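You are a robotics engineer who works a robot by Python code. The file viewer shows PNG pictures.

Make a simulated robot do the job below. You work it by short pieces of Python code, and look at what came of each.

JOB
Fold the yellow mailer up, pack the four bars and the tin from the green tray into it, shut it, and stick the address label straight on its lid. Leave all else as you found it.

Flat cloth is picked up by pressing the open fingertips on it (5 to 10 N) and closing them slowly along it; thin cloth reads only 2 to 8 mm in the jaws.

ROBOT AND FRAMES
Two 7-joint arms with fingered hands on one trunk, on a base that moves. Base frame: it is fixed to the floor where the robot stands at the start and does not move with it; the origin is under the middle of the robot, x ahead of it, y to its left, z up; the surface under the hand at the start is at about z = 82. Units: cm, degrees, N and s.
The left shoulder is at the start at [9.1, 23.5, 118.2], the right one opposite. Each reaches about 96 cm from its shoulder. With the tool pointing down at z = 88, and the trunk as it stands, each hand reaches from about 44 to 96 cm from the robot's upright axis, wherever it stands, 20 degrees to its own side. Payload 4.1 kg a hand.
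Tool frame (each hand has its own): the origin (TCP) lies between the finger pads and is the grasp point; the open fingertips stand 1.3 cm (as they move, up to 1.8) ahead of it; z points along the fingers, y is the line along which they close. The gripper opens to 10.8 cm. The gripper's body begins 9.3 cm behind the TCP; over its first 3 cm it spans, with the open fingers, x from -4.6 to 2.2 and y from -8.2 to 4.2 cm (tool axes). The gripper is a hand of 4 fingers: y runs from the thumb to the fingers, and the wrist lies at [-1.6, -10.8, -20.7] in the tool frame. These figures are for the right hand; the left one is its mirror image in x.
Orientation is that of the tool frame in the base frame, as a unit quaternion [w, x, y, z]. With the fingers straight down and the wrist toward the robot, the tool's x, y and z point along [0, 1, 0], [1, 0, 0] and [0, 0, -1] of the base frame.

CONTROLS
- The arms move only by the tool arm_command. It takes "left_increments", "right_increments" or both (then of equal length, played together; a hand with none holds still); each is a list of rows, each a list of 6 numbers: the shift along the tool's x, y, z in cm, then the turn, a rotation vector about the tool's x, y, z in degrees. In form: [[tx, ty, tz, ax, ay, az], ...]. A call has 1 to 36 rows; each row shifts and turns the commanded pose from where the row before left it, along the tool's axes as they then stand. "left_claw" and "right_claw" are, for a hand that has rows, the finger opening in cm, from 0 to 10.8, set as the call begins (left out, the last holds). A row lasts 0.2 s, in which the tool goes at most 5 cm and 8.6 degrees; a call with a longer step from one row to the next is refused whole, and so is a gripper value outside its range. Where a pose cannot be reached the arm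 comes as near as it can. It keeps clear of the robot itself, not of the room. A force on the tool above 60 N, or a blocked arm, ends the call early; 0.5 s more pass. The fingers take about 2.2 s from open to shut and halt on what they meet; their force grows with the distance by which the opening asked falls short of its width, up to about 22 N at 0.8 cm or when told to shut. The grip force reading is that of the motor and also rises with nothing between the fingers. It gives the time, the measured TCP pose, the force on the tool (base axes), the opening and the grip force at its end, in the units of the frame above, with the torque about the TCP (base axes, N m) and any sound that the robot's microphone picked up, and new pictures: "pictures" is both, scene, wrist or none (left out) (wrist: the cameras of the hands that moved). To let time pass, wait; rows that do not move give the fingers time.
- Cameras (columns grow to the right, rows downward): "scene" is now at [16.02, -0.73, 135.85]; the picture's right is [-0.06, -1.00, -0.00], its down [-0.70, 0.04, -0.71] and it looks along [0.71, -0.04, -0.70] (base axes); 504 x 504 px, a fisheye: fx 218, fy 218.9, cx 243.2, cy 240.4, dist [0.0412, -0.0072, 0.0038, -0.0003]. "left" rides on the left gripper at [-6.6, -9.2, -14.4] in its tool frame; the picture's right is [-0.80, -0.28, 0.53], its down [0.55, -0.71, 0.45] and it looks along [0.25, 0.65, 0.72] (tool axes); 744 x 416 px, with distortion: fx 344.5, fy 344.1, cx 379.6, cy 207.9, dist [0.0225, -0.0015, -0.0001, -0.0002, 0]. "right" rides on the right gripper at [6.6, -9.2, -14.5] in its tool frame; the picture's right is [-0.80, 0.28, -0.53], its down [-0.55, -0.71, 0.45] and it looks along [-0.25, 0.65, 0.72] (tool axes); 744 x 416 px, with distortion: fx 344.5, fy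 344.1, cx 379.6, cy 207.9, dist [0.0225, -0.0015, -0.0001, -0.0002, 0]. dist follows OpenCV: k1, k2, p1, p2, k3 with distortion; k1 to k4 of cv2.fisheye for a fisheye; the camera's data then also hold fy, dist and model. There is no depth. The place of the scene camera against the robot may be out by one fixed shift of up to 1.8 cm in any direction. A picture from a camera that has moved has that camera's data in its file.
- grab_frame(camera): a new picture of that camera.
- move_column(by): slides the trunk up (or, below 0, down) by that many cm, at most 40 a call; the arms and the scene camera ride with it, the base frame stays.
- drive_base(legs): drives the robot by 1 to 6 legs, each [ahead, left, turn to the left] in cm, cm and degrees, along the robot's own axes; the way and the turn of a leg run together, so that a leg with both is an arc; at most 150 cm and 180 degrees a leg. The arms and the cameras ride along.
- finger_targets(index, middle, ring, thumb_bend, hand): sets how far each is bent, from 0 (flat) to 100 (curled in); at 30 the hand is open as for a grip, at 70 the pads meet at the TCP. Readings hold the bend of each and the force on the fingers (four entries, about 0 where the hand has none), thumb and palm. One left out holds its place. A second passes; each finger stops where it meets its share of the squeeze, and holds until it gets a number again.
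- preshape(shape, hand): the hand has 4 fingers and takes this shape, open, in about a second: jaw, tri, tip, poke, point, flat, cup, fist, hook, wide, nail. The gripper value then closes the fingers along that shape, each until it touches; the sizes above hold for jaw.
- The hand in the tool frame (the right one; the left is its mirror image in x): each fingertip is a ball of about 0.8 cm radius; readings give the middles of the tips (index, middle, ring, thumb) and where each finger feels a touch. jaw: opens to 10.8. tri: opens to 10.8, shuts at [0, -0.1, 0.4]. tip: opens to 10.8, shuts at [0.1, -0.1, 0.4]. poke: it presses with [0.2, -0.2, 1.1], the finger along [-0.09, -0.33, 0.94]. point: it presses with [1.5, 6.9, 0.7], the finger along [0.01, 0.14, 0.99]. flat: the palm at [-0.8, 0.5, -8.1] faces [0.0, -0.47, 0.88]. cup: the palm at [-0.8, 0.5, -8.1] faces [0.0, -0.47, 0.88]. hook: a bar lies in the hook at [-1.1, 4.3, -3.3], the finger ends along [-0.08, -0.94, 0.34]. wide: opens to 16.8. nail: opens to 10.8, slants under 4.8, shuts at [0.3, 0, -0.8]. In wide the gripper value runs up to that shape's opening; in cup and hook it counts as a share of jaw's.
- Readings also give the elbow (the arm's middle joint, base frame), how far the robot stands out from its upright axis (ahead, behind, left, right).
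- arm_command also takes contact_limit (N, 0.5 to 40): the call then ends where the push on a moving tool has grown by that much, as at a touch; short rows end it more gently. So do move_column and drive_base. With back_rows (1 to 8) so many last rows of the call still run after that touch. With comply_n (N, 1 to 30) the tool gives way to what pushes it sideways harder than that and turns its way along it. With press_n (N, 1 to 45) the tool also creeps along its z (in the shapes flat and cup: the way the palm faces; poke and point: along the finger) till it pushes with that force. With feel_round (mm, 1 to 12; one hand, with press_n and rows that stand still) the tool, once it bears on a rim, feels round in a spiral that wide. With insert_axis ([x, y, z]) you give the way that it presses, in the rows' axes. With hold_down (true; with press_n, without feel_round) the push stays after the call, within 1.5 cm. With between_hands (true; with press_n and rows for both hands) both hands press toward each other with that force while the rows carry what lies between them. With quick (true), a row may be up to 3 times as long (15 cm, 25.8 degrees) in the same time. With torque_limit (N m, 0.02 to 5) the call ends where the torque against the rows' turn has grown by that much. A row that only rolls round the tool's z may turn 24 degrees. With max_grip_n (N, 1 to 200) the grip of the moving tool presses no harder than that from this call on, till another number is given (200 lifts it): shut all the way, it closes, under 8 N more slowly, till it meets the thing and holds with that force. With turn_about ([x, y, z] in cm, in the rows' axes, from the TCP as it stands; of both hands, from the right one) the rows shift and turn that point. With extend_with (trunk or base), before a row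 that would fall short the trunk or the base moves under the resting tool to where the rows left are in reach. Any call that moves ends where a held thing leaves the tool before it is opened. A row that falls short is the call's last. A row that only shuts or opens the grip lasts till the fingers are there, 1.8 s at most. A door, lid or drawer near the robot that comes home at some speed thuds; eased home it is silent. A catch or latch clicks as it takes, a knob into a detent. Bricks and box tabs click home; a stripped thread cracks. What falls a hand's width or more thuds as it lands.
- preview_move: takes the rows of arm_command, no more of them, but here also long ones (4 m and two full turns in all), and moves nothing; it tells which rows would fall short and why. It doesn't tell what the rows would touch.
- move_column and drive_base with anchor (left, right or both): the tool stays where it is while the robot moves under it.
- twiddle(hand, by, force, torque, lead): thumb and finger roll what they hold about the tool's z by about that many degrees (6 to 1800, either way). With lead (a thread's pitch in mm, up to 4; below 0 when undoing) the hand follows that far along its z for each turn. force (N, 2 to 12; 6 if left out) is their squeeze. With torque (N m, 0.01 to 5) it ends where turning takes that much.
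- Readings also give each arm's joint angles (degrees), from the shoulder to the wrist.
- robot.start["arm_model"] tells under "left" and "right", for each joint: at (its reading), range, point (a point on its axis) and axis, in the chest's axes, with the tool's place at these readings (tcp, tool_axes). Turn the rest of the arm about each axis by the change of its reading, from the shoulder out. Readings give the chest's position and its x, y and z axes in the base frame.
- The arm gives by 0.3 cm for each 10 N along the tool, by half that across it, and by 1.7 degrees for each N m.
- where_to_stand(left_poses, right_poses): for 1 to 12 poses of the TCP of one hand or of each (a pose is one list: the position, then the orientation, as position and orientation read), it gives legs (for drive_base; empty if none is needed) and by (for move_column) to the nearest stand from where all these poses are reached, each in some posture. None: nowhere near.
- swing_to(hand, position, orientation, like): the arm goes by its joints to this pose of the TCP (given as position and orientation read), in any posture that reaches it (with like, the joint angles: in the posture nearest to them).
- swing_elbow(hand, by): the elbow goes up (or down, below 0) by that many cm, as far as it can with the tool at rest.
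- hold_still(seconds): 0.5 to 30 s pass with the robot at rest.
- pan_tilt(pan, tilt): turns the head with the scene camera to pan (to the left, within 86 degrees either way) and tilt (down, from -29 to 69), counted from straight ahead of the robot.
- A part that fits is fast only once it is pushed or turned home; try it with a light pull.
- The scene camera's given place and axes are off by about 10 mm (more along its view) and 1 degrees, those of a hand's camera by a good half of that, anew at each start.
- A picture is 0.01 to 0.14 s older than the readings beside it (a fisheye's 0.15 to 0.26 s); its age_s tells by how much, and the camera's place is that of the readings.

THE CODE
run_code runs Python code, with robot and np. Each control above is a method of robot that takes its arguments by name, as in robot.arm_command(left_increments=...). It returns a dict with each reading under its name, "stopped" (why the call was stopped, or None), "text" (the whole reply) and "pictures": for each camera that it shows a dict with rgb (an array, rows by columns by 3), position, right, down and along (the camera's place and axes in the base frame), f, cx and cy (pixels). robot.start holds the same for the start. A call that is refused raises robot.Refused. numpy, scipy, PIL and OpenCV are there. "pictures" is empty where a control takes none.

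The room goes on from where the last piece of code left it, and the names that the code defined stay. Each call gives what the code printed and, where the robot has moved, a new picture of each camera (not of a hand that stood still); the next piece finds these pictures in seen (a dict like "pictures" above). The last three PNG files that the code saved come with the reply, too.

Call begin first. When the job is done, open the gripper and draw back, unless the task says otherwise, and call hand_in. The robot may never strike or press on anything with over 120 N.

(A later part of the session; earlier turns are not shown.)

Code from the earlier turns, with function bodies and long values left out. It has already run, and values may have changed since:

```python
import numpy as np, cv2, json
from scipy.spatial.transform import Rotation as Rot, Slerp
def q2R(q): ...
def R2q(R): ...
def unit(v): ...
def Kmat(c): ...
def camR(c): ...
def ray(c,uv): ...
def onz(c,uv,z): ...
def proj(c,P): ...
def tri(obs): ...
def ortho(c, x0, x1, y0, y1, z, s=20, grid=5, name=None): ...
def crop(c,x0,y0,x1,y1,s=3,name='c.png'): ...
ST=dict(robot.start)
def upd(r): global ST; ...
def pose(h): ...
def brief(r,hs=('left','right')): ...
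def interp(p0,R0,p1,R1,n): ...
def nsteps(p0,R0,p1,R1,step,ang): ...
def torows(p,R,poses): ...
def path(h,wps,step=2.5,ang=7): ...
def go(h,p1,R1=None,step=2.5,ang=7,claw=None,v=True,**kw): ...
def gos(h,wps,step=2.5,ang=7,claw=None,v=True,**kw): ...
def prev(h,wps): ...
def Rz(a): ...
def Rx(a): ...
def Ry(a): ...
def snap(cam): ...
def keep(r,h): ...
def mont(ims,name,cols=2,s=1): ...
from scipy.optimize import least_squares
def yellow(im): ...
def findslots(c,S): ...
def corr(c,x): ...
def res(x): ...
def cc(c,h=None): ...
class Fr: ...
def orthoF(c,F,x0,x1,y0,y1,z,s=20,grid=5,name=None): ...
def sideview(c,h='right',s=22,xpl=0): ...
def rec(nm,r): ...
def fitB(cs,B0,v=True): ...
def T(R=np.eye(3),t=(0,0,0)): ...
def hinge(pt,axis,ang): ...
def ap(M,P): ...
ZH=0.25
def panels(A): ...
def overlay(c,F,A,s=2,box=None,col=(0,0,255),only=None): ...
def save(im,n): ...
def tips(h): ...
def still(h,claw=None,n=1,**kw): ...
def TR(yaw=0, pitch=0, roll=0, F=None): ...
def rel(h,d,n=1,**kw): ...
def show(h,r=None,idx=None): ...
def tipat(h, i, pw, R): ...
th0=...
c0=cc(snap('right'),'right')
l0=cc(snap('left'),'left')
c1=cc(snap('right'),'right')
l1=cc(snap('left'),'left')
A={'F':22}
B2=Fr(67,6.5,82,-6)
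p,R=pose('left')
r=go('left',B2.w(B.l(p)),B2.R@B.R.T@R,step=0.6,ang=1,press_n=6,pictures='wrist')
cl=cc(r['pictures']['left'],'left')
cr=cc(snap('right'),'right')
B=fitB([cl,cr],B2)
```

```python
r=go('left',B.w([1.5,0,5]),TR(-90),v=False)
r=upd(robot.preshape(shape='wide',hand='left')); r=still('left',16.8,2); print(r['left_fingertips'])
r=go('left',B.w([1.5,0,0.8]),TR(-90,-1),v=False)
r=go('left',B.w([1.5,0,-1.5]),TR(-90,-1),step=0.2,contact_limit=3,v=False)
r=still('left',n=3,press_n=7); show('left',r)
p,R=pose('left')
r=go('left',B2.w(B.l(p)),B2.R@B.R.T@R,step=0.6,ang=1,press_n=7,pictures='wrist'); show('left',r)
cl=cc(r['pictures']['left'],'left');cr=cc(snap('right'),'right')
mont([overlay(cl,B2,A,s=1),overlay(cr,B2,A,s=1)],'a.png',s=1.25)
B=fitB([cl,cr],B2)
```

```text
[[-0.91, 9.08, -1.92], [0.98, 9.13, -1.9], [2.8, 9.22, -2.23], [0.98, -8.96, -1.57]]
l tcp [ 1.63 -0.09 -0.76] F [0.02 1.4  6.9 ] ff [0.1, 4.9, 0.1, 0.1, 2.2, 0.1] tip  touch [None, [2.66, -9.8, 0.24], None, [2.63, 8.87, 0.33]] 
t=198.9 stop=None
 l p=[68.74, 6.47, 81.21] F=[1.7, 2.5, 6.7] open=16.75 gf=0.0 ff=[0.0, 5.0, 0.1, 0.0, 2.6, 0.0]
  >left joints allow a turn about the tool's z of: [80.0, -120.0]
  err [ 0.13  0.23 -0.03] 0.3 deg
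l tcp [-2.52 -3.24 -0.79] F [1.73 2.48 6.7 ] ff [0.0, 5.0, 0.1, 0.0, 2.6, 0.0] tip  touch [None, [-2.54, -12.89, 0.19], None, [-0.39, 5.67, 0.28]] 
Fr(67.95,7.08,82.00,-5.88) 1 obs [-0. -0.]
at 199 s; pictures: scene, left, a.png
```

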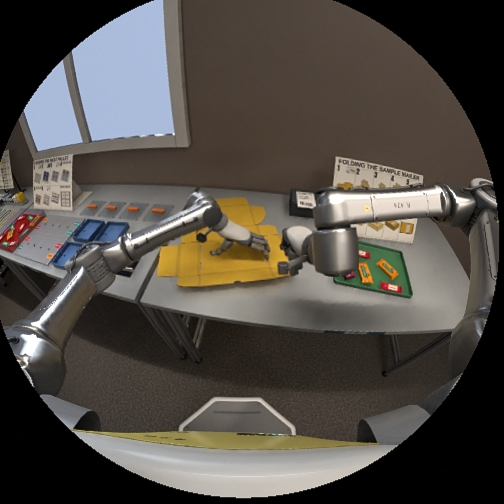

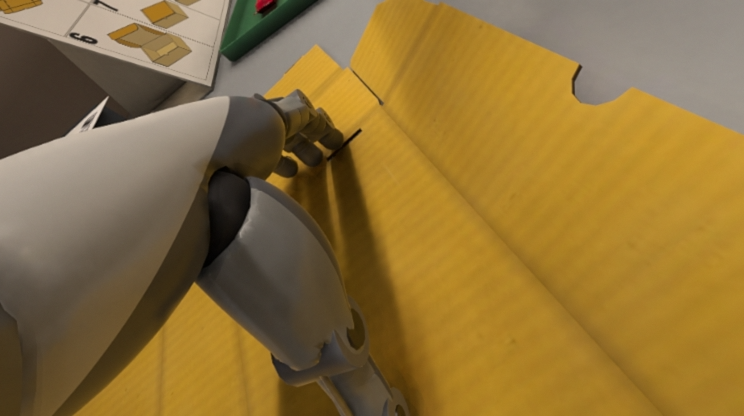

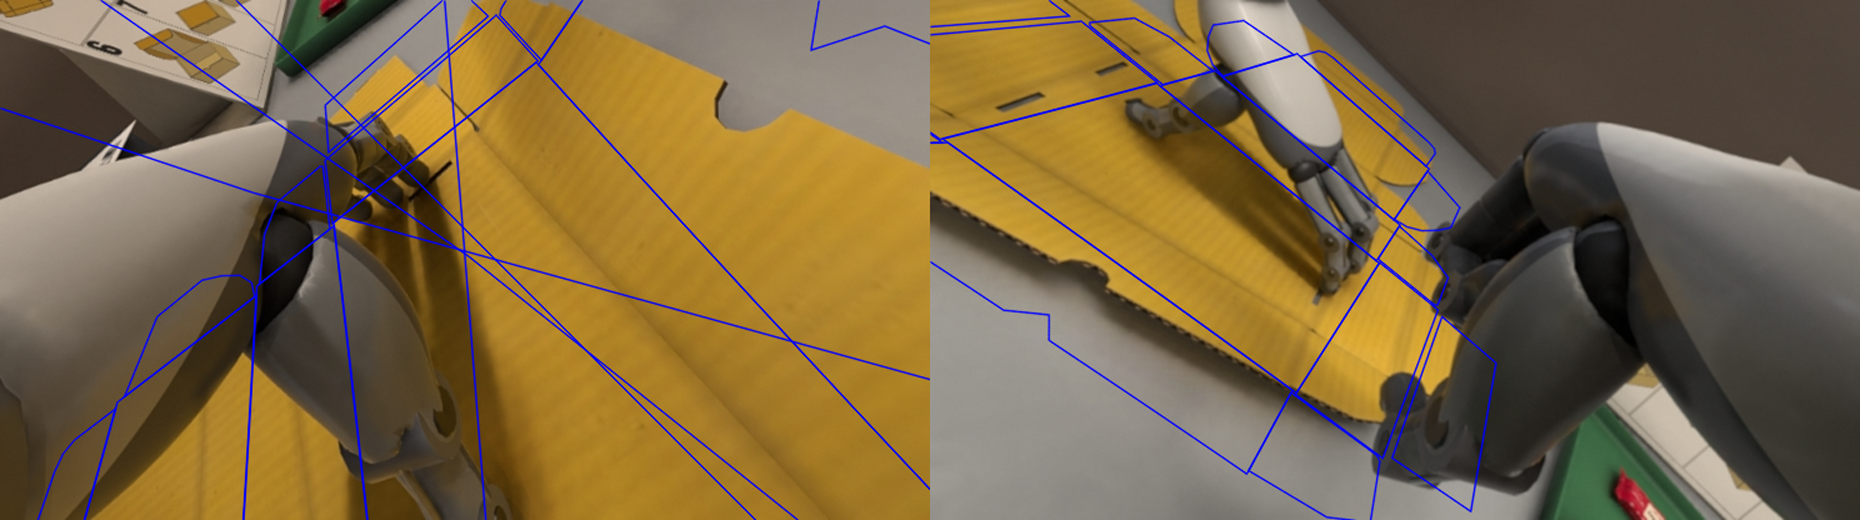

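```python
A0P=panels({})[0]
CUT={'F':[1,2,3,4,5],'D':[],'K':[],'T':[0,1,2,3,4,5,6],'floor':[]}
for n in'LR':
    CUT['eF'+n]=[0,1,2,3,4];CUT['eK'+n]=[0,1,2,3,4];CUT['S'+n]=[0,2];CUT['I'+n]=[0,1,2];CUT['W'+n]=[0,1,2,3,4,5]
CUT['F']=[1,4]
def edgepts(A,ds=1.0):
    P=panels(A)[0]; pts=[];tan=[];inn=[]
    for k,idx in CUT.items():
        Q=P[k];Q0=A0P[k];ctr=Q.mean(0)
        for i in idx:
            a,b=Q[i],Q[(i+1)%len(Q)];L=np.linalg.norm(Q0[i]-Q0[(i+1)%len(Q)]);n=int(L/ds)
            for j in range(n):
                pts.append(a+(b-a)*(j+.5)/n);tan.append((b-a)/L);inn.append(ctr)
    return np.array(pts),np.array(tan),np.array(inn)
def ymap(c):
    im=cv2.GaussianBlur(c['rgb'].astype(np.float32),(0,0),0.6); R_,G_,B_=im[...,0],im[...,1],im[...,2]
    s=(np.minimum(R_,G_*1.45)-B_)/(R_+G_+B_+40)*3
    return np.clip((s-0.3)/0.4,0,1)*(G_>0.5*R_)*(G_<R_)
def fitE(cs,F,A,free=(),wins=(30,15,8,4,3),pos=True,v=True):
    A=dict(A); Y=[ymap(c) for c in cs]
    x=np.array([F.o[0],F.o[1],F.a]+[A.get(k,0.) for k in free],float); x00=x.copy()
    def mk(x): return Fr(x[0],x[1],F.o[2],x[2]),{**A,**dict(zip(free,x[3:]))}
    for w in wins:
        F1,A1=mk(x); p,t,inn=edgepts(A1); M=[]
        for c,y in zip(cs,Y):
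            ww=max(2,w*(0.35 if c['model']=='fisheye' else 1))
            u=proj(c,F1.w(p));ut=proj(c,F1.w(p+0.1*t))-u;ui=proj(c,F1.w(p+0.02*(inn-p)))-u
            n=np.c_[ut[:,1],-ut[:,0]];n/=np.linalg.norm(n,axis=1)[:,None]+1e-9;n*=-np.sign((n*ui).sum(1))[:,None]
            ss=np.arange(-ww-2,ww+2.01,0.5);U=u[:,None]+ss[None,:,None]*n[:,None]
            V=cv2.remap(y,U[...,0].astype(np.float32),U[...,1].astype(np.float32),cv2.INTER_LINEAR,borderValue=np.nan)
            I=[];Dd=[]
            for i in range(len(u)):
                vv=V[i];k=[j for j in np.where((vv[:-1]>=.5)&(vv[1:]<.5))[0] if 3<j<len(ss)-5 and vv[j-3]>.7 and vv[j+4]<.3]
                if k:
                    j=min(k,key=lambda j:abs(ss[j]));I.append(i);Dd.append(ss[j]+.5*(vv[j]-.5)/(vv[j]-vv[j+1]))
            I=np.array(I,int);M.append((c,I,u[I]+np.array(Dd)[:,None]*n[I] if len(I) else np.zeros((0,2)),n[I]))
        def f(x):
            F1,A1=mk(x);p=F1.w(edgepts(A1)[0])
            return np.concatenate([((proj(c,p[I])-q)*n).sum(1) for c,I,q,n in M if len(I)]+[(x[:3]-x00[:3])*(0.05 if pos else 100),(x[3:]-x00[3:])*0.02])
        s=least_squares(f,x,loss='cauchy',f_scale=max(0.8,w/5));x=s.x
    F1,A1=mk(x);e=f(x)[:-len(x)]
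    if v: print(F1,{k:round(A1[k],1) for k in free},'n',[len(m[1]) for m in M],'med',np.round(np.median(np.abs(e)),2))
    return F1,A1
def look(cams=('left','right','scene')): return [cc(snap(k),k) for k in cams]
def ov(cs,F,A,name='a.png',only=None):
    ims=[]
    for c in cs:
        if c['model']=='fisheye':
            u=proj(c,F.w([0,0,4]))[0].astype(int); im=overlay(c,F,A,s=4,box=(u[0]-93,u[1]-60,u[0]+93,u[1]+44),only=only)
        else: im=overlay(c,F,A,s=1,only=only)
        ims.append(im)
    mont(ims,name,cols=2,s=1.2)
cs=look()
B,A=fitE(cs,Fr(70,8,82,0),A,['F'])
ov(cs,B,A)
```

```text
Fr(70.11,8.53,82.00,1.78) {'F': np.float64(22.1)} n [31, 79, 105] med 0.42
at 199 s; pictures: a.png
```

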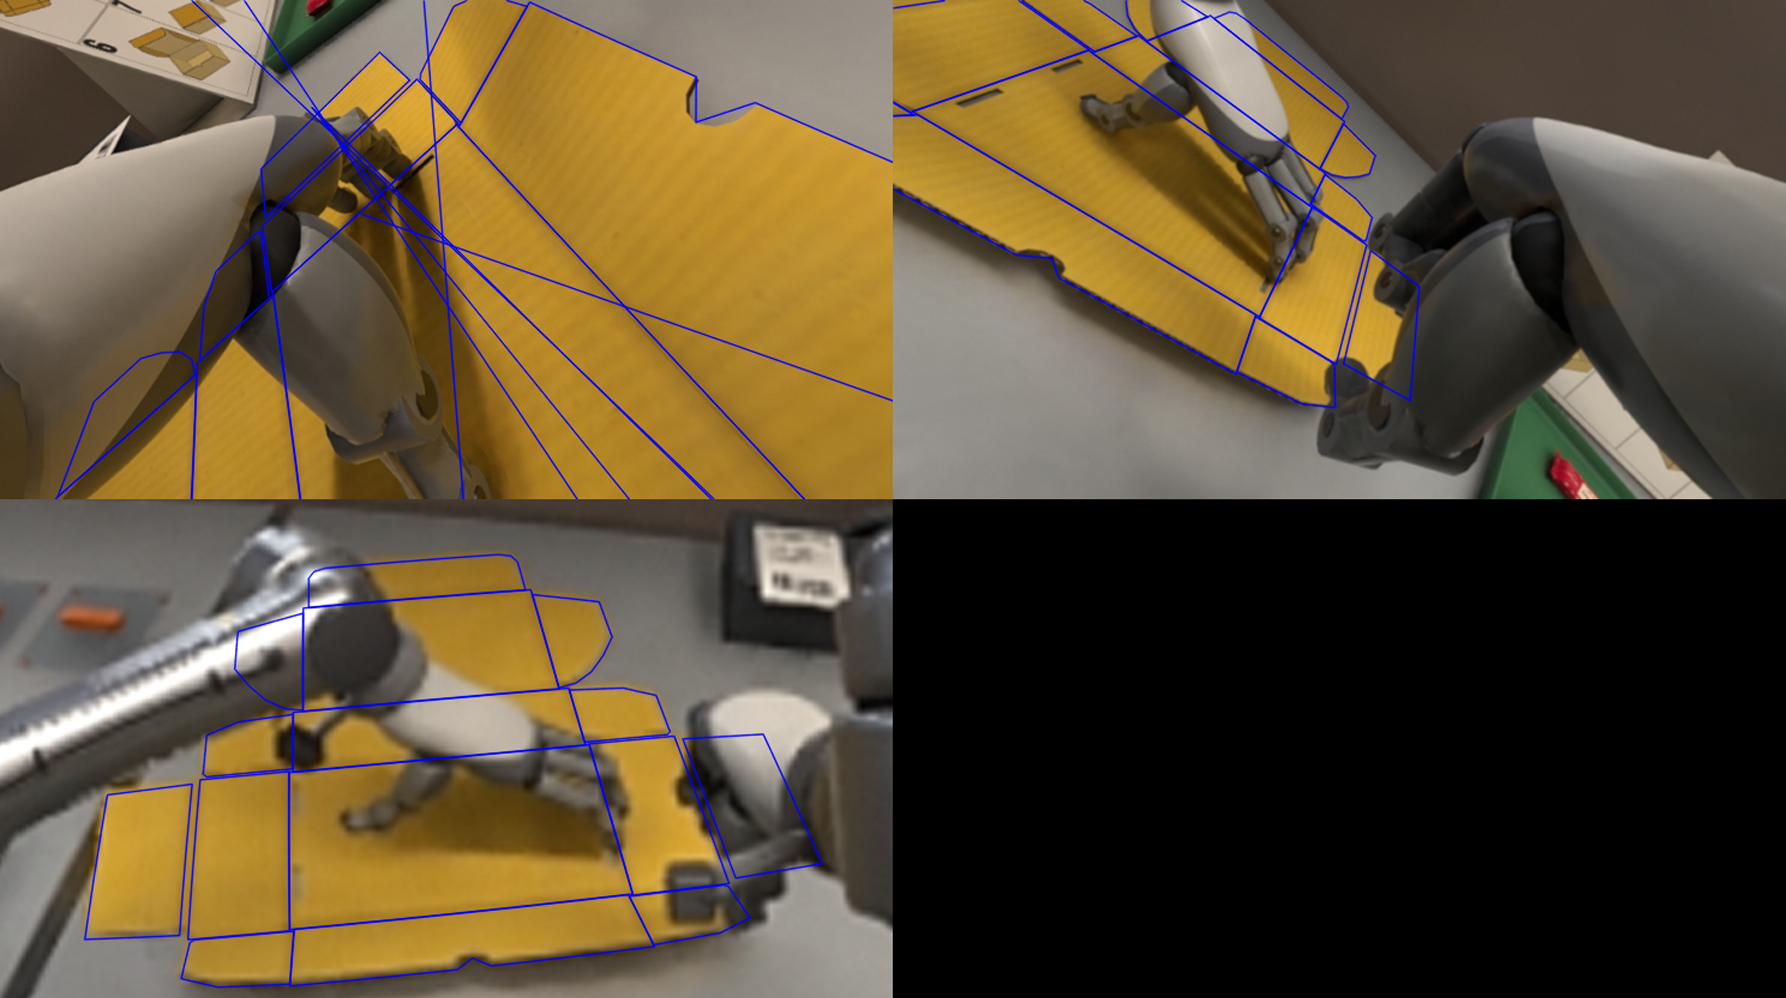

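```python
_proj0=proj
def proj(c,P):
    uv=_proj0(c,P)
    if c['model']!='fisheye':
        X=(np.array(P,float).reshape(-1,3)-np.array(c['position']))@camR(c)
        uv[np.hypot(X[:,0],X[:,1])>2.2*X[:,2]]=-1e4
    return uv
def hold(h,pl,R,ztouch,n=15,up=3,via=True):
    if via: go(h,pose(h)[0]+[0,0,up],v=False)
    go(h,B.w([pl[0],pl[1],ztouch+up]),R,v=False)
    go(h,B.w([pl[0],pl[1],ztouch+0.8]),R,v=False)
    go(h,B.w([pl[0],pl[1],ztouch-0.8]),R,step=0.2,contact_limit=3,v=False)
    r=still(h,n=4,press_n=n,hold_down=True); show(h,r); return r
hold('left',(2,0.3),TR(-90,0),-0.7,18)
def wallpt(th,r,off,y,s=-1):
    t=np.radians(th); return np.array([s*(7.45+r*np.cos(t)+off*np.sin(t)),y,ZH+r*np.sin(t)-off*np.cos(t)])
R=TR(0,10,5)
gos('right',[(tipat('right',3,B.w([-17,-3,6]),R),R),(tipat('right',3,B.w([-17,-3,1.35]),R),R)],v=False); show('right',None,3)
r=go('right',tipat('right',3,B.w([-13.2,-3,1.35]),R),R,step=0.5,v=False); show('right',r,3)
for a in ([30,38,46],[54,62,70],[78,86]):
    r=gos('right',[(tipat('right',3,B.w(wallpt(t,5.5,1.0,-3)),R),R) for t in a],step=0.5,v=False); show('right',r,3)
```

```text
l tcp [ 2.13  0.17 -0.9 ] F [-1.67  0.85 19.2 ] ff [0.5, 6.2, 0.0, 0.0, 11.7, 0.1] tip  touch [[1.26, -9.0, 0.32], [2.99, -9.57, 0.26], None, [3.07, 9.18, 0.19]] 
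r tcp [-14.17  -2.93   1.15] F [ 0.2  -0.11  0.5 ] ff [0.0, 0.0, 0.0, 0.0, 0.0, 0.0] tip [-16.89  -3.05   1.59] touch None 
r tcp [-10.39  -2.86   0.65] F [0.9  0.07 0.2 ] ff [0.1, 0.0, 0.0, 0.1, 0.1, 0.1] tip [-13.12  -2.99   1.09] touch None 
r tcp [-9.41 -2.88  3.09] F [-1.78  0.66 -3.3 ] ff [0.1, 0.1, 0.0, 0.0, 3.2, 0.0] tip [-12.21  -3.09   3.41] touch [None, None, None, [-11.77, -3.08, 3.95]] 
r tcp [-7.33 -2.7   4.59] F [-3.65 -1.69 -3.6 ] ff [0.0, 0.1, 0.0, 0.0, 4.7, 0.0] tip [-10.31  -2.89   4.79] touch [None, None, None, [-9.64, -2.82, 5.11]] 
r tcp [-5.92 -2.88  5.63] F [-3.39  0.31 -2.5 ] ff [0.1, 0.1, 0.1, 0.0, 3.9, 0.0] tip [-8.8  -3.12  5.8 ] touch [None, None, None, [-8.25, -3.0, 5.85]]
at 214 s; pictures: scene, right, left
```

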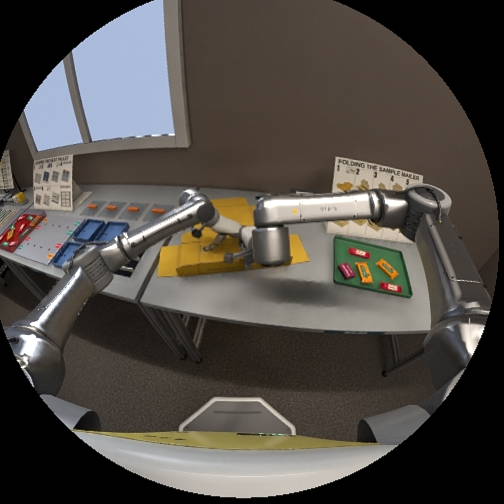

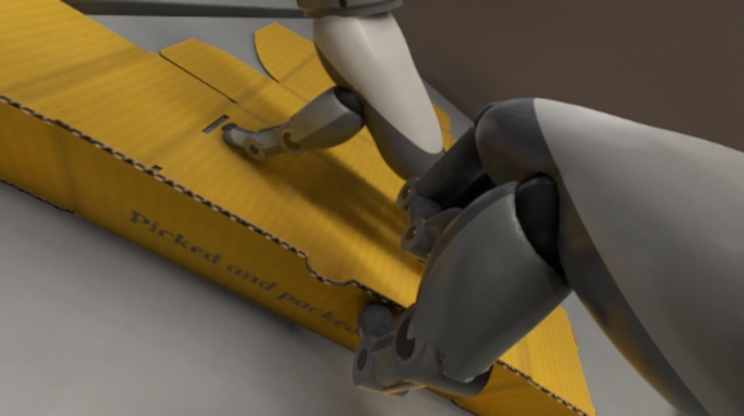

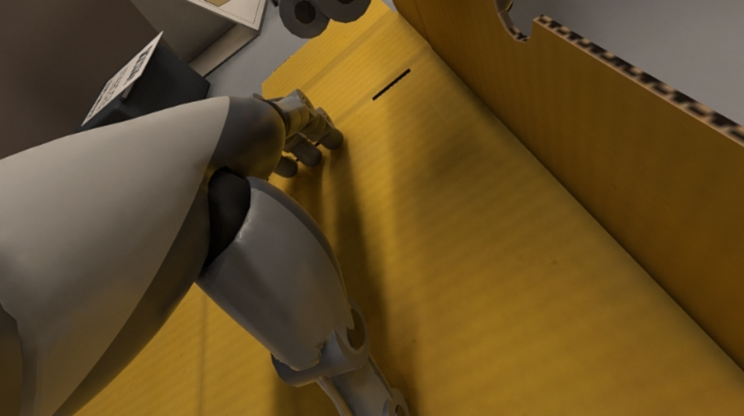

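```python
cs=look(); B,A=fitE(cs,B,{'F':82},['F'],wins=(15,8,4,3))
r=go('right',pose('right')[0]+B.R@[-7,0,1],v=False)
cs=look(); B,A=fitE(cs,B,{'F':52},['F'])
r=go('right',pose('right')[0]+B.R@[-2,0,3],v=False)
r=upd(robot.preshape(shape='poke',hand='right')); still('right',n=3); print(ST['right_fingertips'])
ov(cs[1:],B,A)
```

```text
Fr(70.43,8.57,82.00,1.88) {'F': np.float64(61.0)} n [14, 59, 104] med 0.36
Fr(70.34,8.67,82.00,1.89) {'F': np.float64(50.7)} n [15, 65, 86] med 0.38
[[0.26, -0.06, 0.3], [-1.05, -0.36, -5.06], [-2.7, -0.74, -5.88], [0.61, -0.34, -4.32]]
at 218 s; pictures: scene, right, a.png
```

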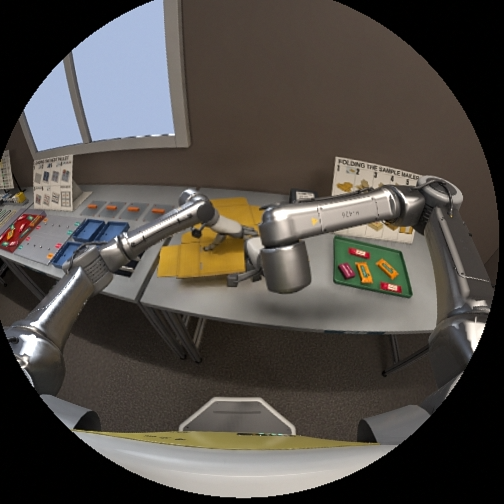

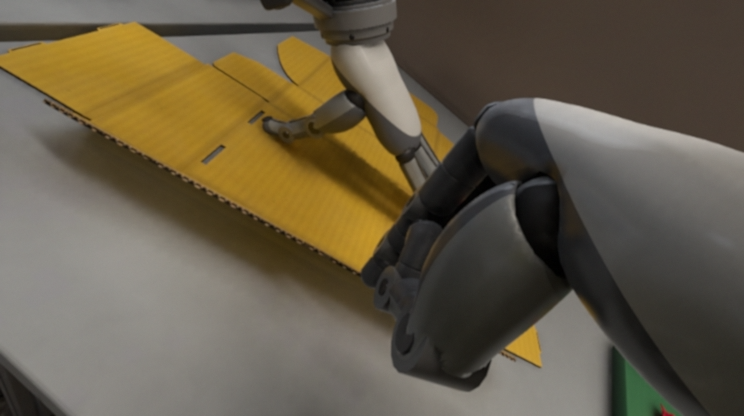

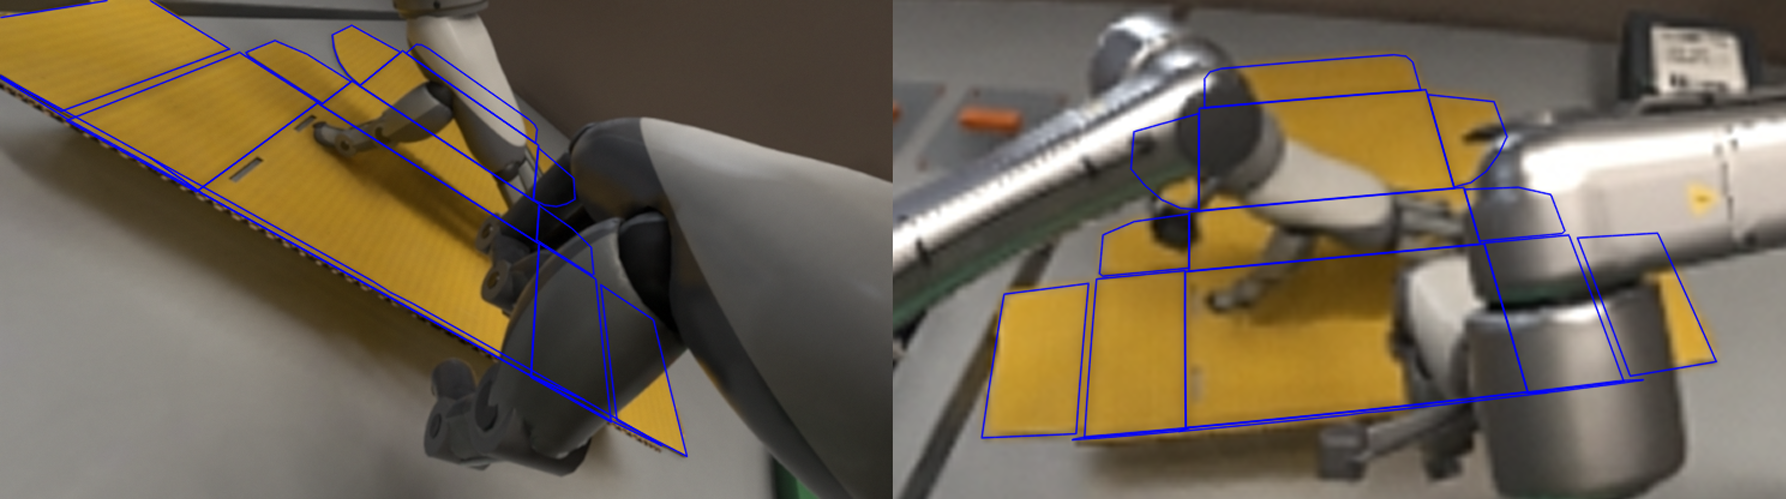

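```python
R=TR(0,35,0)
def tp(h,i,pl,R): return (tipat(h,i,B.w(pl),R),R)
gos('right',[tp('right',0,[-16,-3,8],R),tp('right',0,[-15,-3,4],R)],v=False)
r=gos('right',[tp('right',0,[-12.5,-3,4],R)]+[tp('right',0,wallpt(t,5.3,1.0,-3),R) for t in (65,75,85,95)],step=0.6,v=False); show('right',r,0)
for a in ([103,110],[116,122]):
    r=gos('right',[tp('right',0,wallpt(t,5.3,1.0,-3),R) for t in a],step=0.5,v=False); show('right',r,0)
cs0=look()
r=gos('right',[tp('right',0,wallpt(t,5.3,1.0,-3),R) for t in (105,90,75)]+[tp('right',0,[-15,-5,10],R)],step=1,v=False)
cs=look(); B,A=fitE(cs,B,{'F':85},['F'],wins=(15,8,4,3))
mont([overlay(cs0[0],B,{'F':122},s=1),overlay(cs0[1],B,{'F':122},s=1),overlay(cs[0],B,A,s=1),overlay(cs[1],B,A,s=1)],'a.png',s=1.2)
```

```text
r tcp [-8.12 -3.22  5.77] F [-3.98  0.53 -1.2 ] ff [3.2, 0.1, 0.1, 0.1, 0.0, 0.0] tip [-8.17 -2.92  5.45] touch [[-7.47, -2.6, 5.39], None, None, None] 
r tcp [-6.41 -3.28  5.89] F [-4.1   0.14  1.8 ] ff [4.5, 0.0, 0.0, 0.1, 0.0, 0.1] tip [-7.07 -2.88  5.44] touch [[-6.46, -2.55, 4.79], None, None, None] 
r tcp [-4.75 -3.34  5.89] F [-5.47  0.98  1.4 ] ff [4.3, 0.0, 0.0, 0.0, 0.1, 0.1] tip [-5.5  -2.96  5.5 ] touch [[-4.99, -2.51, 4.74], None, None, None] 
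Fr(70.43,8.63,82.00,1.80) {'F': np.float64(90.5)} n [15, 69, 89] med 0.43
at 230 s; pictures: scene, right, a.png
```

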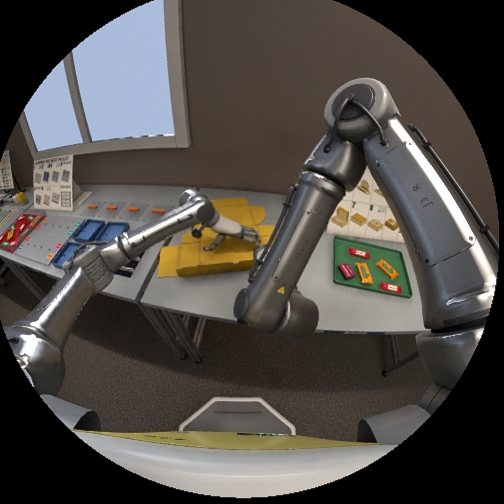

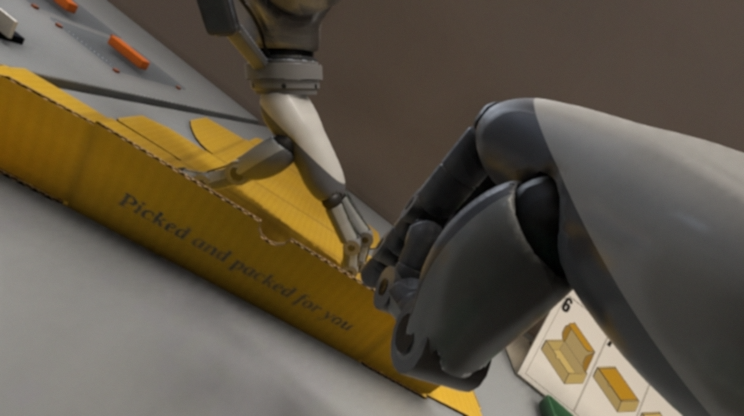

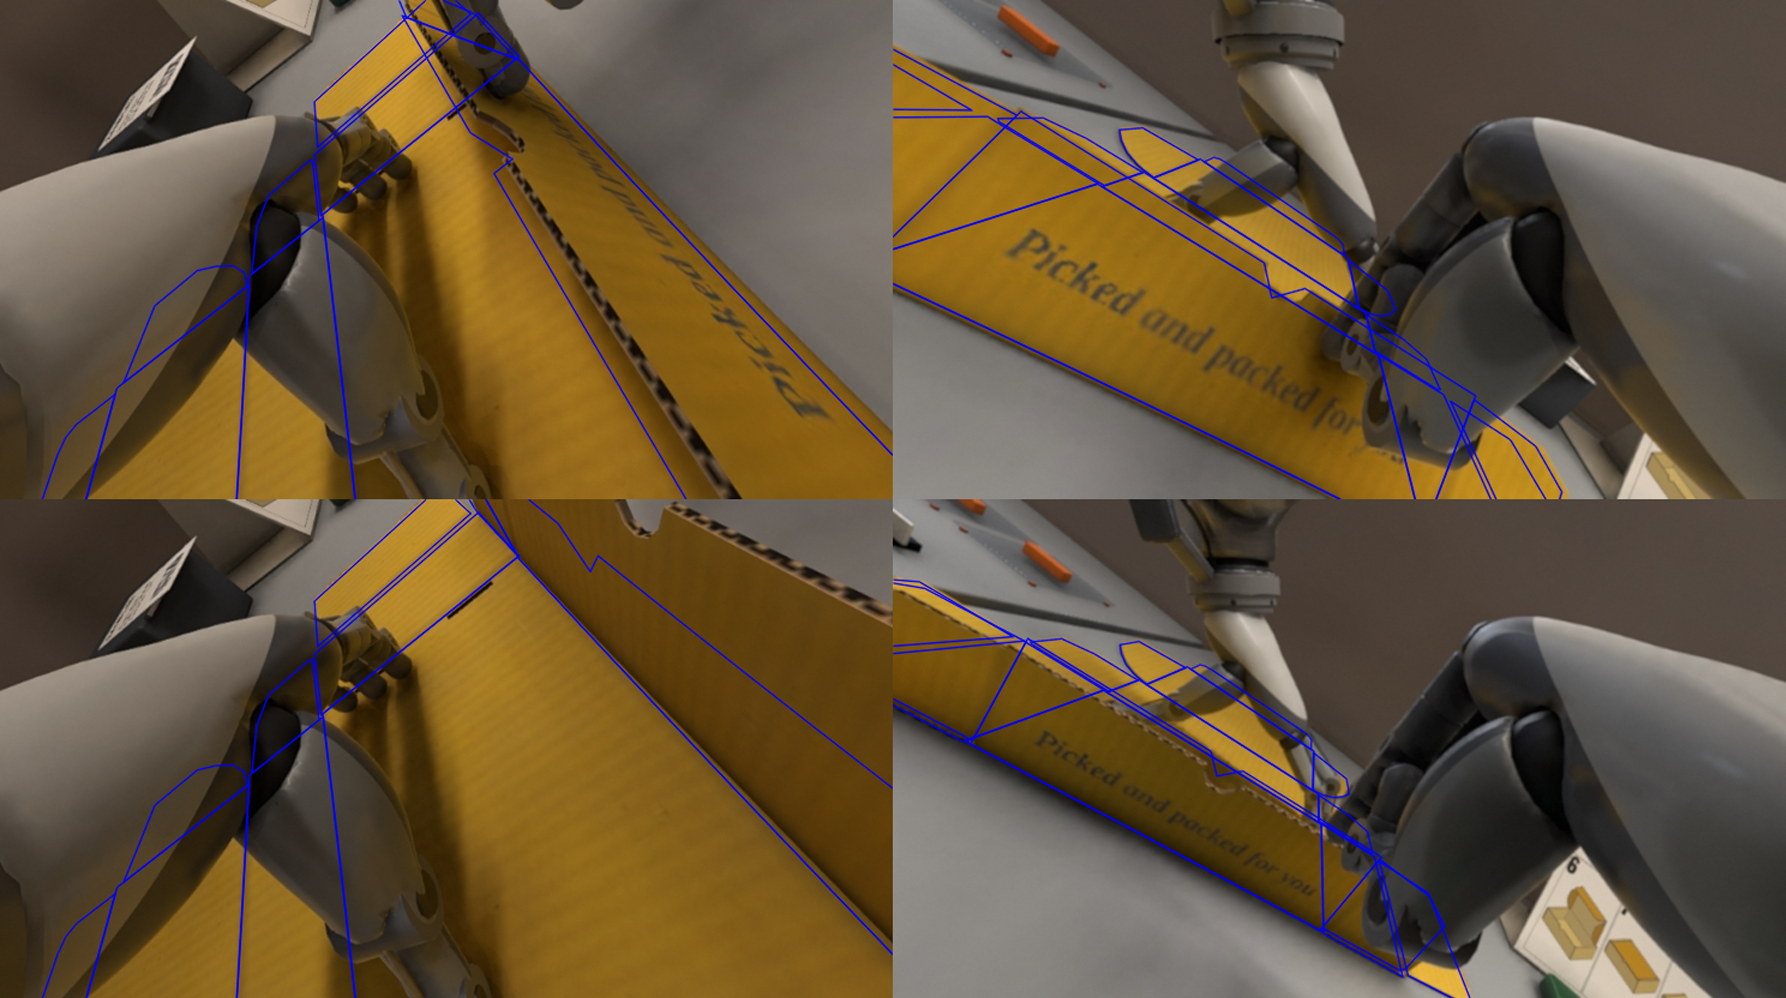

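```python
def angle_px(c,uv,key,flat_a,flat_b,F=None,A_=None,rng=None):
    # angle of hinge 'key' such that the edge flat_a-flat_b (flat coords, on panel key) passes through pixel uv
    F=F or B; A_=dict(A if A_ is None else A_); best=[]
    for a in np.arange(*(rng or (A_.get(key,0)-35,A_.get(key,0)+35)),0.5):
        A_[key]=a; M=panels(A_)[1][key]
        L=np.linspace(list(flat_a)+[ZH],list(flat_b)+[ZH],60 if flat_a!=flat_b else 1)
        u=proj(c,F.w(ap(M,L)))
        if len(u)>1: u=np.concatenate([np.linspace(u[i],u[i+1],6) for i in range(len(u)-1)])
        best.append((np.linalg.norm(u-uv,axis=1).min(),a))
    return np.round(min(best),1)
print(angle_px(cs[0],(557,11),'F',(-14.2,1.05),(-14.2,1.05)),angle_px(cs[0],(740,103),'F',(-14.2,-11),(-14.2,11)))
print(angle_px(cs0[0],(590,412),'F',(-14.2,-11),(-14.2,11),rng=(90,140)))
print(ST['right_joint angles'],ST['right_elbow'])
R=TR(0,28,0)
r=gos('right',[tp('right',0,[-11,-3,5.8],R)],v=False)
r=gos('right',[tp('right',0,wallpt(t,5.3,1.0,-3),R) for t in (85,95,105,115,124,131)],step=0.6,v=False); show('right',r,0)
cs0=look()
r=gos('right',[tp('right',0,wallpt(t,5.3,1.0,-3),R) for t in (115,100,85)]+[tp('right',0,[-13,-5,10],R)],step=1,v=False)
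cs=look(); A={'F':87}
mont([overlay(cs0[0],B,{'F':124},s=1),overlay(cs[0],B,A,s=1)],'a.png',s=1.2)
```

```text
[ 1.7 76. ] [ 1.6 75.5]
[  0.9 119. ]
[112.6, 21.9, -125.3, 136.9, -160.9, 99.1, -28.3] [47.81, -10.0, 132.87]
r tcp [-5.13 -3.21  5.23] F [-4.91 -0.15  1.2 ] ff [5.1, 0.0, 0.0, 0.0, 0.0, 0.0] tip [-5.22 -2.96  4.97] touch [[-4.52, -2.62, 4.35], None, None, None]
at 238 s; pictures: scene, right, a.png
```

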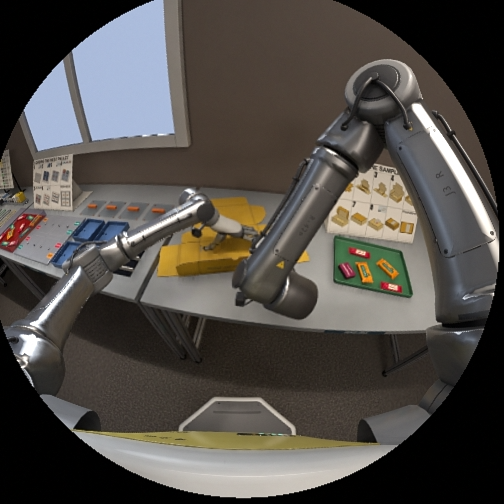

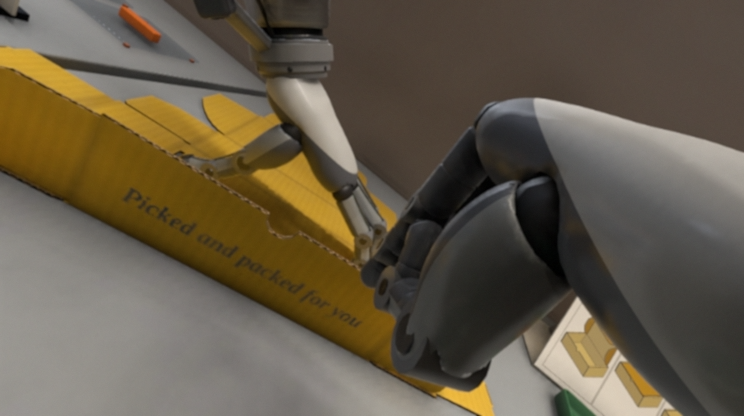

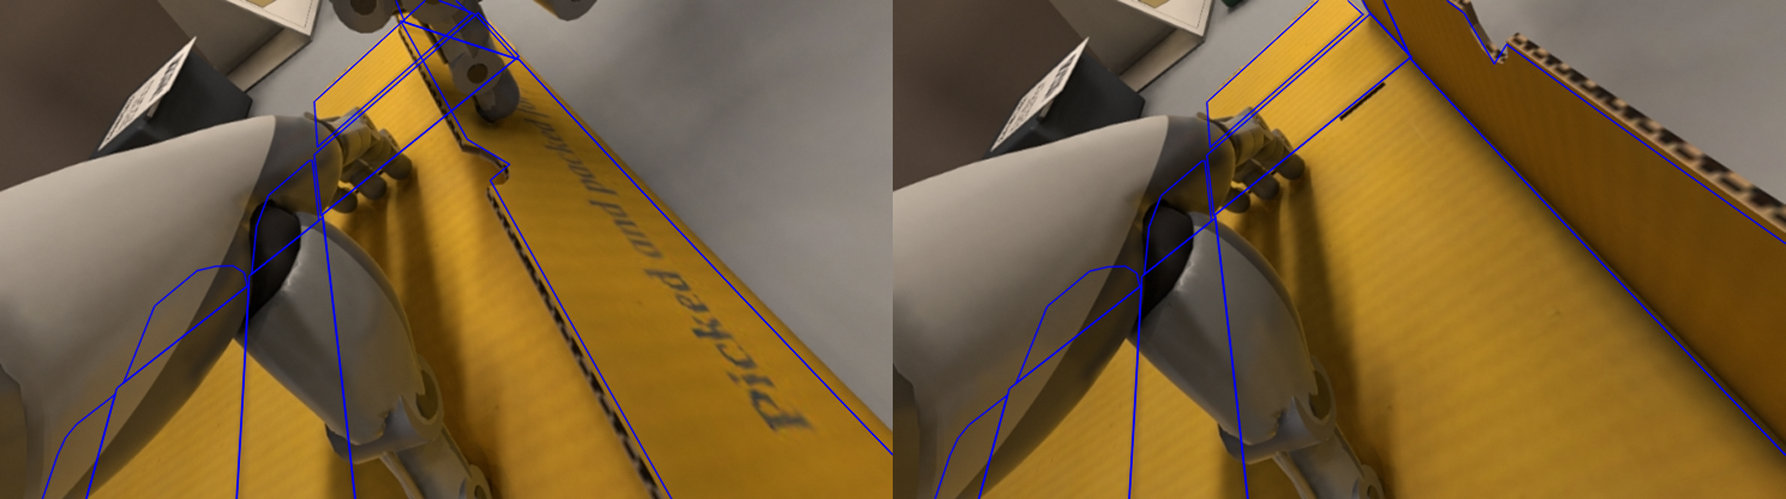

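```python
AM=robot.start['arm_model']
def chest():
    return np.array(ST['chest position']),np.array(ST['chest axes'])
def fk(h,q,pts=False):
    m=AM[h]; M=np.eye(4); P=[]
    for i in range(7):
        P.append(ap(M,m['point'][i]))
        M=M@hinge(m['point'][i],m['axis'][i],q[i]-m['at'][i])
    cp,cR=chest(); cR=cR.T if CT else cR
    p=cp+cR@ap(M,m['tcp']); R=cR@M[:3,:3]@np.array(m['tool_axes']).T
    return (p,R,cp+np.array(P)@cR.T) if pts else (p,R)
for CT in(False,True):
    for h in('left','right'):
        p,R=fk(h,ST[h+'_joint angles']); print(CT,h,p-pose(h)[0],np.degrees(Rot.from_matrix(R.T@pose(h)[1]).magnitude()))
print(ST['chest axes'],ST['robot x, y, heading'])
```

```text
False left [-0.22 14.52  0.65] 12.458360102982992
False right [ 1.12 11.64  0.84] 12.386352798205209
True left [-0.04  0.1   0.31] 0.20961936091614342
True right [-0.25  0.16  0.57] 0.28071950687919955
[[0.9942, -0.1073, -0.0025], [0.1073, 0.9942, -0.0002], [0.0026, -0.0001, 1.0]] [4.79, 14.74, -6.2]
at 238 s; pictures: none, as the robot has not moved
```

```python
CT=True
def ik(h,p,R,q0,w=0.002):
    lo,hi=np.array(AM[h]['range']).T; q0=np.clip(np.array(q0,float),lo+1,hi-1)
    def f(q):
        p1,R1=fk(h,q); return np.r_[p1-p,Rot.from_matrix(R.T@R1).as_rotvec()*20,(q-q0)*w]
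    s=least_squares(f,q0,bounds=(lo,hi),max_nfev=60); e=np.linalg.norm(f(s.x)[:6])
    return s.x,e,float(np.min(np.minimum(s.x-lo,hi-s.x)))
rng=np.random.default_rng(0)
def iks(h,p,R,n=30,top=8):
    lo,hi=np.array(AM[h]['range']).T; out=[]
    for i in range(n):
        q0=np.r_[rng.uniform(20,100),rng.uniform(20,90),rng.uniform(-90,0),rng.uniform(70,130),rng.uniform(-150,150),rng.uniform(-90,90),rng.uniform(-120,120)]
        q,e,m=ik(h,p,R,q0)
        if e<0.1: out.append((m,q))
    out.sort(key=lambda a:-a[0]); seenb={}
    for m,q in out:
        b=(np.sign(q[5]),int((q[4]+180)//90))
        seenb[b]=seenb.get(b,0)+1
        if seenb[b]<=2: print('  m=%.0f'%m,np.round(q),'elbow',np.round(fk(h,q,True)[2][3]),'j5',np.round(fk(h,q,True)[2][4]))
    return out
Bn=Fr(61,9,82,-6)
for nm,h,pl,yaw,pit in [('R pinch','right',(-7.5,-2,4.5),0,0),('R hold side','right',(-3.5,-17,-1.5),90,0),('L push low','left',(22,24,-1),-100,0),('L push high','left',(2,19,8),-110,0)]:
    print(nm); iks(h,Bn.w(pl),TR(yaw,pit,0,Bn))
```

```text
R pinch
  m=25 [ 103.   31. -106.  119. -127.   71.  -58.] elbow [ 48. -17. 129.] j5 [ 50.  -8. 123.]
  m=25 [ 101.   32. -104.  119. -128.   73.  -60.] elbow [ 48. -18. 128.] j5 [ 50.  -9. 122.]
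  m=10 [  60.   34.  -80.  134.   27. -104.  104.] elbow [ 42. -26. 103.] j5 [ 43. -15. 102.]
  m=9 [ 72.  37. -92. 135.  32. -96. 115.] elbow [ 45. -27. 110.] j5 [ 44. -16. 107.]
  m=2 [  11.  -21.  -33.  120.  -33. -105.   18.] elbow [20.  4. 83.] j5 [28.  8. 89.]
  m=2 [  20.   -5.  -41.  124.  -19. -113.   37.] elbow [24. -5. 82.] j5 [31.  1. 88.]
  m=0 [  18.   -7.  -18.  131.  164.  113. -167.] elbow [24. -5. 82.] j5 [32. -3. 89.]
  m=0 [  18.   -7.  -18.  131.  164.  113. -167.] elbow [24. -5. 82.] j5 [32. -3. 89.]
R hold side
  m=51 [ 41.  54. -50.  93. -82.  63. 121.] elbow [ 30. -39. 102.] j5 [ 41. -36. 100.]
  m=50 [ 51.  60. -68.  94. -72.  51. 118.] elbow [ 32. -40. 108.] j5 [ 42. -37. 104.]
  m=28 [ 29.  43. -29. 116.  78. -81. -37.] elbow [ 27. -35.  93.] j5 [ 36. -30.  96.]
  m=28 [ 34.  50. -39. 116.  83. -71. -35.] elbow [ 28. -38.  98.] j5 [ 37. -32.  99.]
  m=28 [  78.   64. -100.  116.  106.  -28.  -40.] elbow [ 36. -39. 120.] j5 [ 43. -32. 115.]
  m=27 [ 51.  62. -65. 117.  92. -50. -34.] elbow [ 31. -41. 109.] j5 [ 39. -34. 106.]
  m=0 [ 106.   45. -138.  101. -164.  -22. -114.] elbow [ 44. -26. 132.] j5 [ 51. -23. 123.]
  m=0 [ 106.   45. -138.  101. -164.  -22. -114.] elbow [ 44. -26. 132.] j5 [ 51. -23. 123.]
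L push low
L push high
  m=52 [ 78.  61. -94.  82. -42.  63.  86.] elbow [ 48.  59. 120.] j5 [ 57.  55. 116.]
  m=52 [ 78.  61. -95.  82. -41.  62.  86.] elbow [ 48.  59. 120.] j5 [ 57.  55. 116.]
  m=41 [ 73.  62. -73. 100. 123. -65. -67.] elbow [ 47.  60. 118.] j5 [ 55.  53. 117.]
  m=40 [ 61.  59. -55. 101. 114. -75. -61.] elbow [ 46.  60. 112.] j5 [ 55.  53. 113.]
  m=0 [  40.   29.   -9.  101.   85. -115.  -55.] elbow [44. 49. 94.] j5 [53. 45. 99.]
  m=0 [100. -17. 122. 102.  97. 115.   4.] elbow [ 47.  13. 117.] j5 [ 55.  21. 115.]
at 238 s; pictures: none, as the robot has not moved
```

```python
go('left',pose('left')[0]+[0,0,12],v=False)
r=go('left',B.w([0,22,18]),TR(-70),claw=10)
r=go('right',B.w([-8,-14,22]),TR(15,10))
r=upd(robot.preshape(shape='jaw',hand='right'))
pt=B.w([-6,-20,26]);Rt=TR(25,0)
q,e,m=ik('right',pt,Rt,[60,60,-55,125,65,-85,60]);print(q,e,m)
r=upd(robot.swing_to(hand='right',position=pt.tolist(),orientation=R2q(Rt),like=q.tolist())); brief(r); print(r['right_joint angles'])
```

```text
t=242.3 stop=None
 l p=[69.54, 30.57, 99.94] F=[0.4, -0.7, -0.2] open=9.93 gf=0.0 ff=[0.0, 0.1, 0.0, 0.1, 0.1, 0.1]
  >left joints allow a turn about the tool's z of: [170.0, -160.0]
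  err [-0.2  -0.05 -0.06] 0.3 deg
t=244.7 stop=None
 r p=[63.0, -5.6, 103.92] F=[-0.7, 0.2, 0.9] open=0.0 gf=0.1 ff=[0.1, 0.0, 0.0, 0.1, 0.0, 0.1]
  >right joints allow a turn about the tool's z of: [360.0, -100.0]
  err [ 0.13  0.02 -0.08] 0.3 deg
[ 65.15  65.53 -43.44 120.75  75.26 -75.12  35.29] 0.0006252793197947077 23.248047900220044
t=250.7 stop=None
 l p=[69.5, 30.67, 99.95] F=[0.0, 0.2, -0.1] open=9.93 gf=0.1 ff=[0.1, 0.0, 0.0, 0.1, 0.1, 0.0]
 r p=[64.94, -11.57, 108.01] F=[-0.6, -0.3, 0.2] open=10.52 gf=0.2 ff=[0.0, 0.0, 0.0, 0.0, 0.1, 0.0]
[65.6, 66.1, -42.9, 121.5, 76.2, -75.5, 35.7]
at 251 s; pictures: scene, right, left
```

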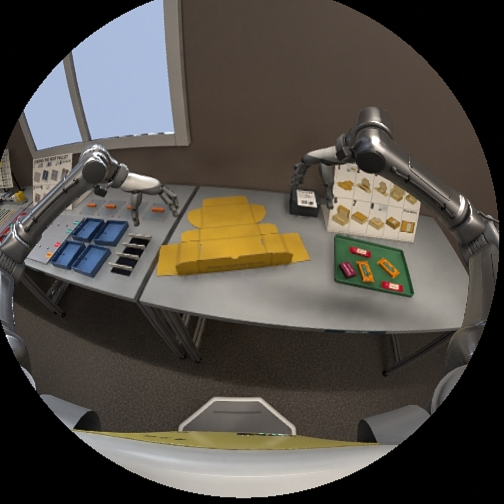

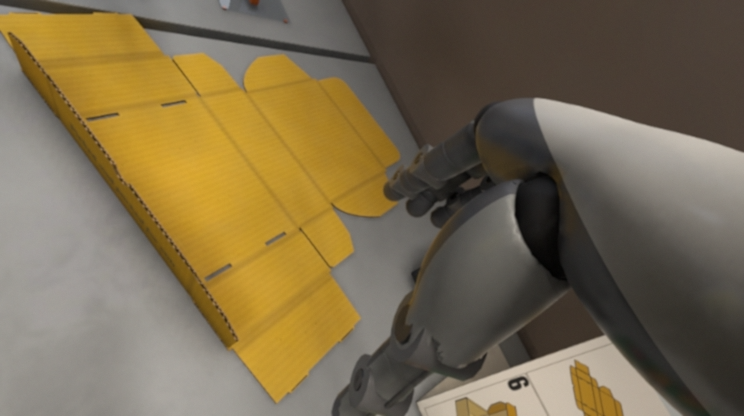

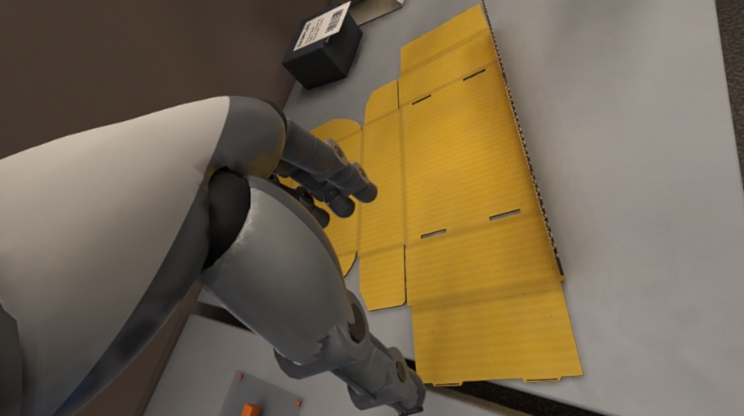

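```python
cs=look(); A={'F':86.5}; B,A=fitE(cs,B,A,wins=(8,4,3))
R=TR(0,-8)
r=gos('right',[(B.w([-7.8,5,13]),R)],claw=4.0)
r=go('right',B.w([-7.8,5,4.2]),R,step=1,contact_limit=5)
r=still('right',0,n=3,max_grip_n=15); show('right',r); print(r['right_opening'],r['right_fingertips'])
B2=Fr(63,7.5,82,-6)
p,R=pose('right')
r=go('right',B2.w(B.l(p))+[0,0,0.3],B2.R@B.R.T@R,step=0.7,ang=1.2); 
cs=look(); B,A=fitE(cs,B2,A); ov(cs,B,A)
```

```text
Fr(70.24,8.66,82.00,2.07) {} n [116, 147, 150] med 0.47
t=253.6 stop=None
 r p=[62.41, 13.48, 94.82] F=[0.1, -0.5, 0.4] open=3.93 gf=0.1 ff=[0.1, 0.1, 0.0, 0.0, 0.0, 0.0]
  >right joints allow a turn about the tool's z of: [120.0, -230.0]
  err [ 0.14  0.1  -0.18] 0.3 deg
t=257.4 stop=None
 r p=[62.46, 13.49, 86.31] F=[-0.2, -0.7, 0.5] open=3.93 gf=0.1 ff=[0.0, 0.0, 0.0, 0.1, 0.0, 0.0]
  >right joints allow a turn about the tool's z of: [90.0, -190.0]
  err [0.19 0.11 0.11] 0.2 deg
r tcp [-7.69  4.96  4.28] F [-0.39  0.21  0.8 ] ff [6.3, 5.1, 2.1, 0.0, 13.4, 0.1] tip  touch [[-7.77, 5.79, 3.78], [-7.78, 3.96, 3.78], [-7.82, 2.35, 4.16], [-8.0, 5.06, 4.08]] 
0.03 [[0.88, 0.62, 0.19], [-1.15, 0.74, 0.4], [-2.82, 0.39, 0.01], [0.07, -0.88, 0.3]]
t=263.0 stop=None
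 r p=[55.93, 13.26, 86.74] F=[0.7, 0.6, 0.4] open=0.03 gf=14.5 ff=[6.3, 4.8, 1.5, 0.0, 12.4, 0.0]
  >right joints allow a turn about the tool's z of: [70.0, -260.0]
  err [0.06 0.02 0.16] 0.7 deg
Fr(62.56,6.97,82.00,-8.99) {} n [99, 59, 122] med 0.42
at 263 s; pictures: scene, right, a.png
```

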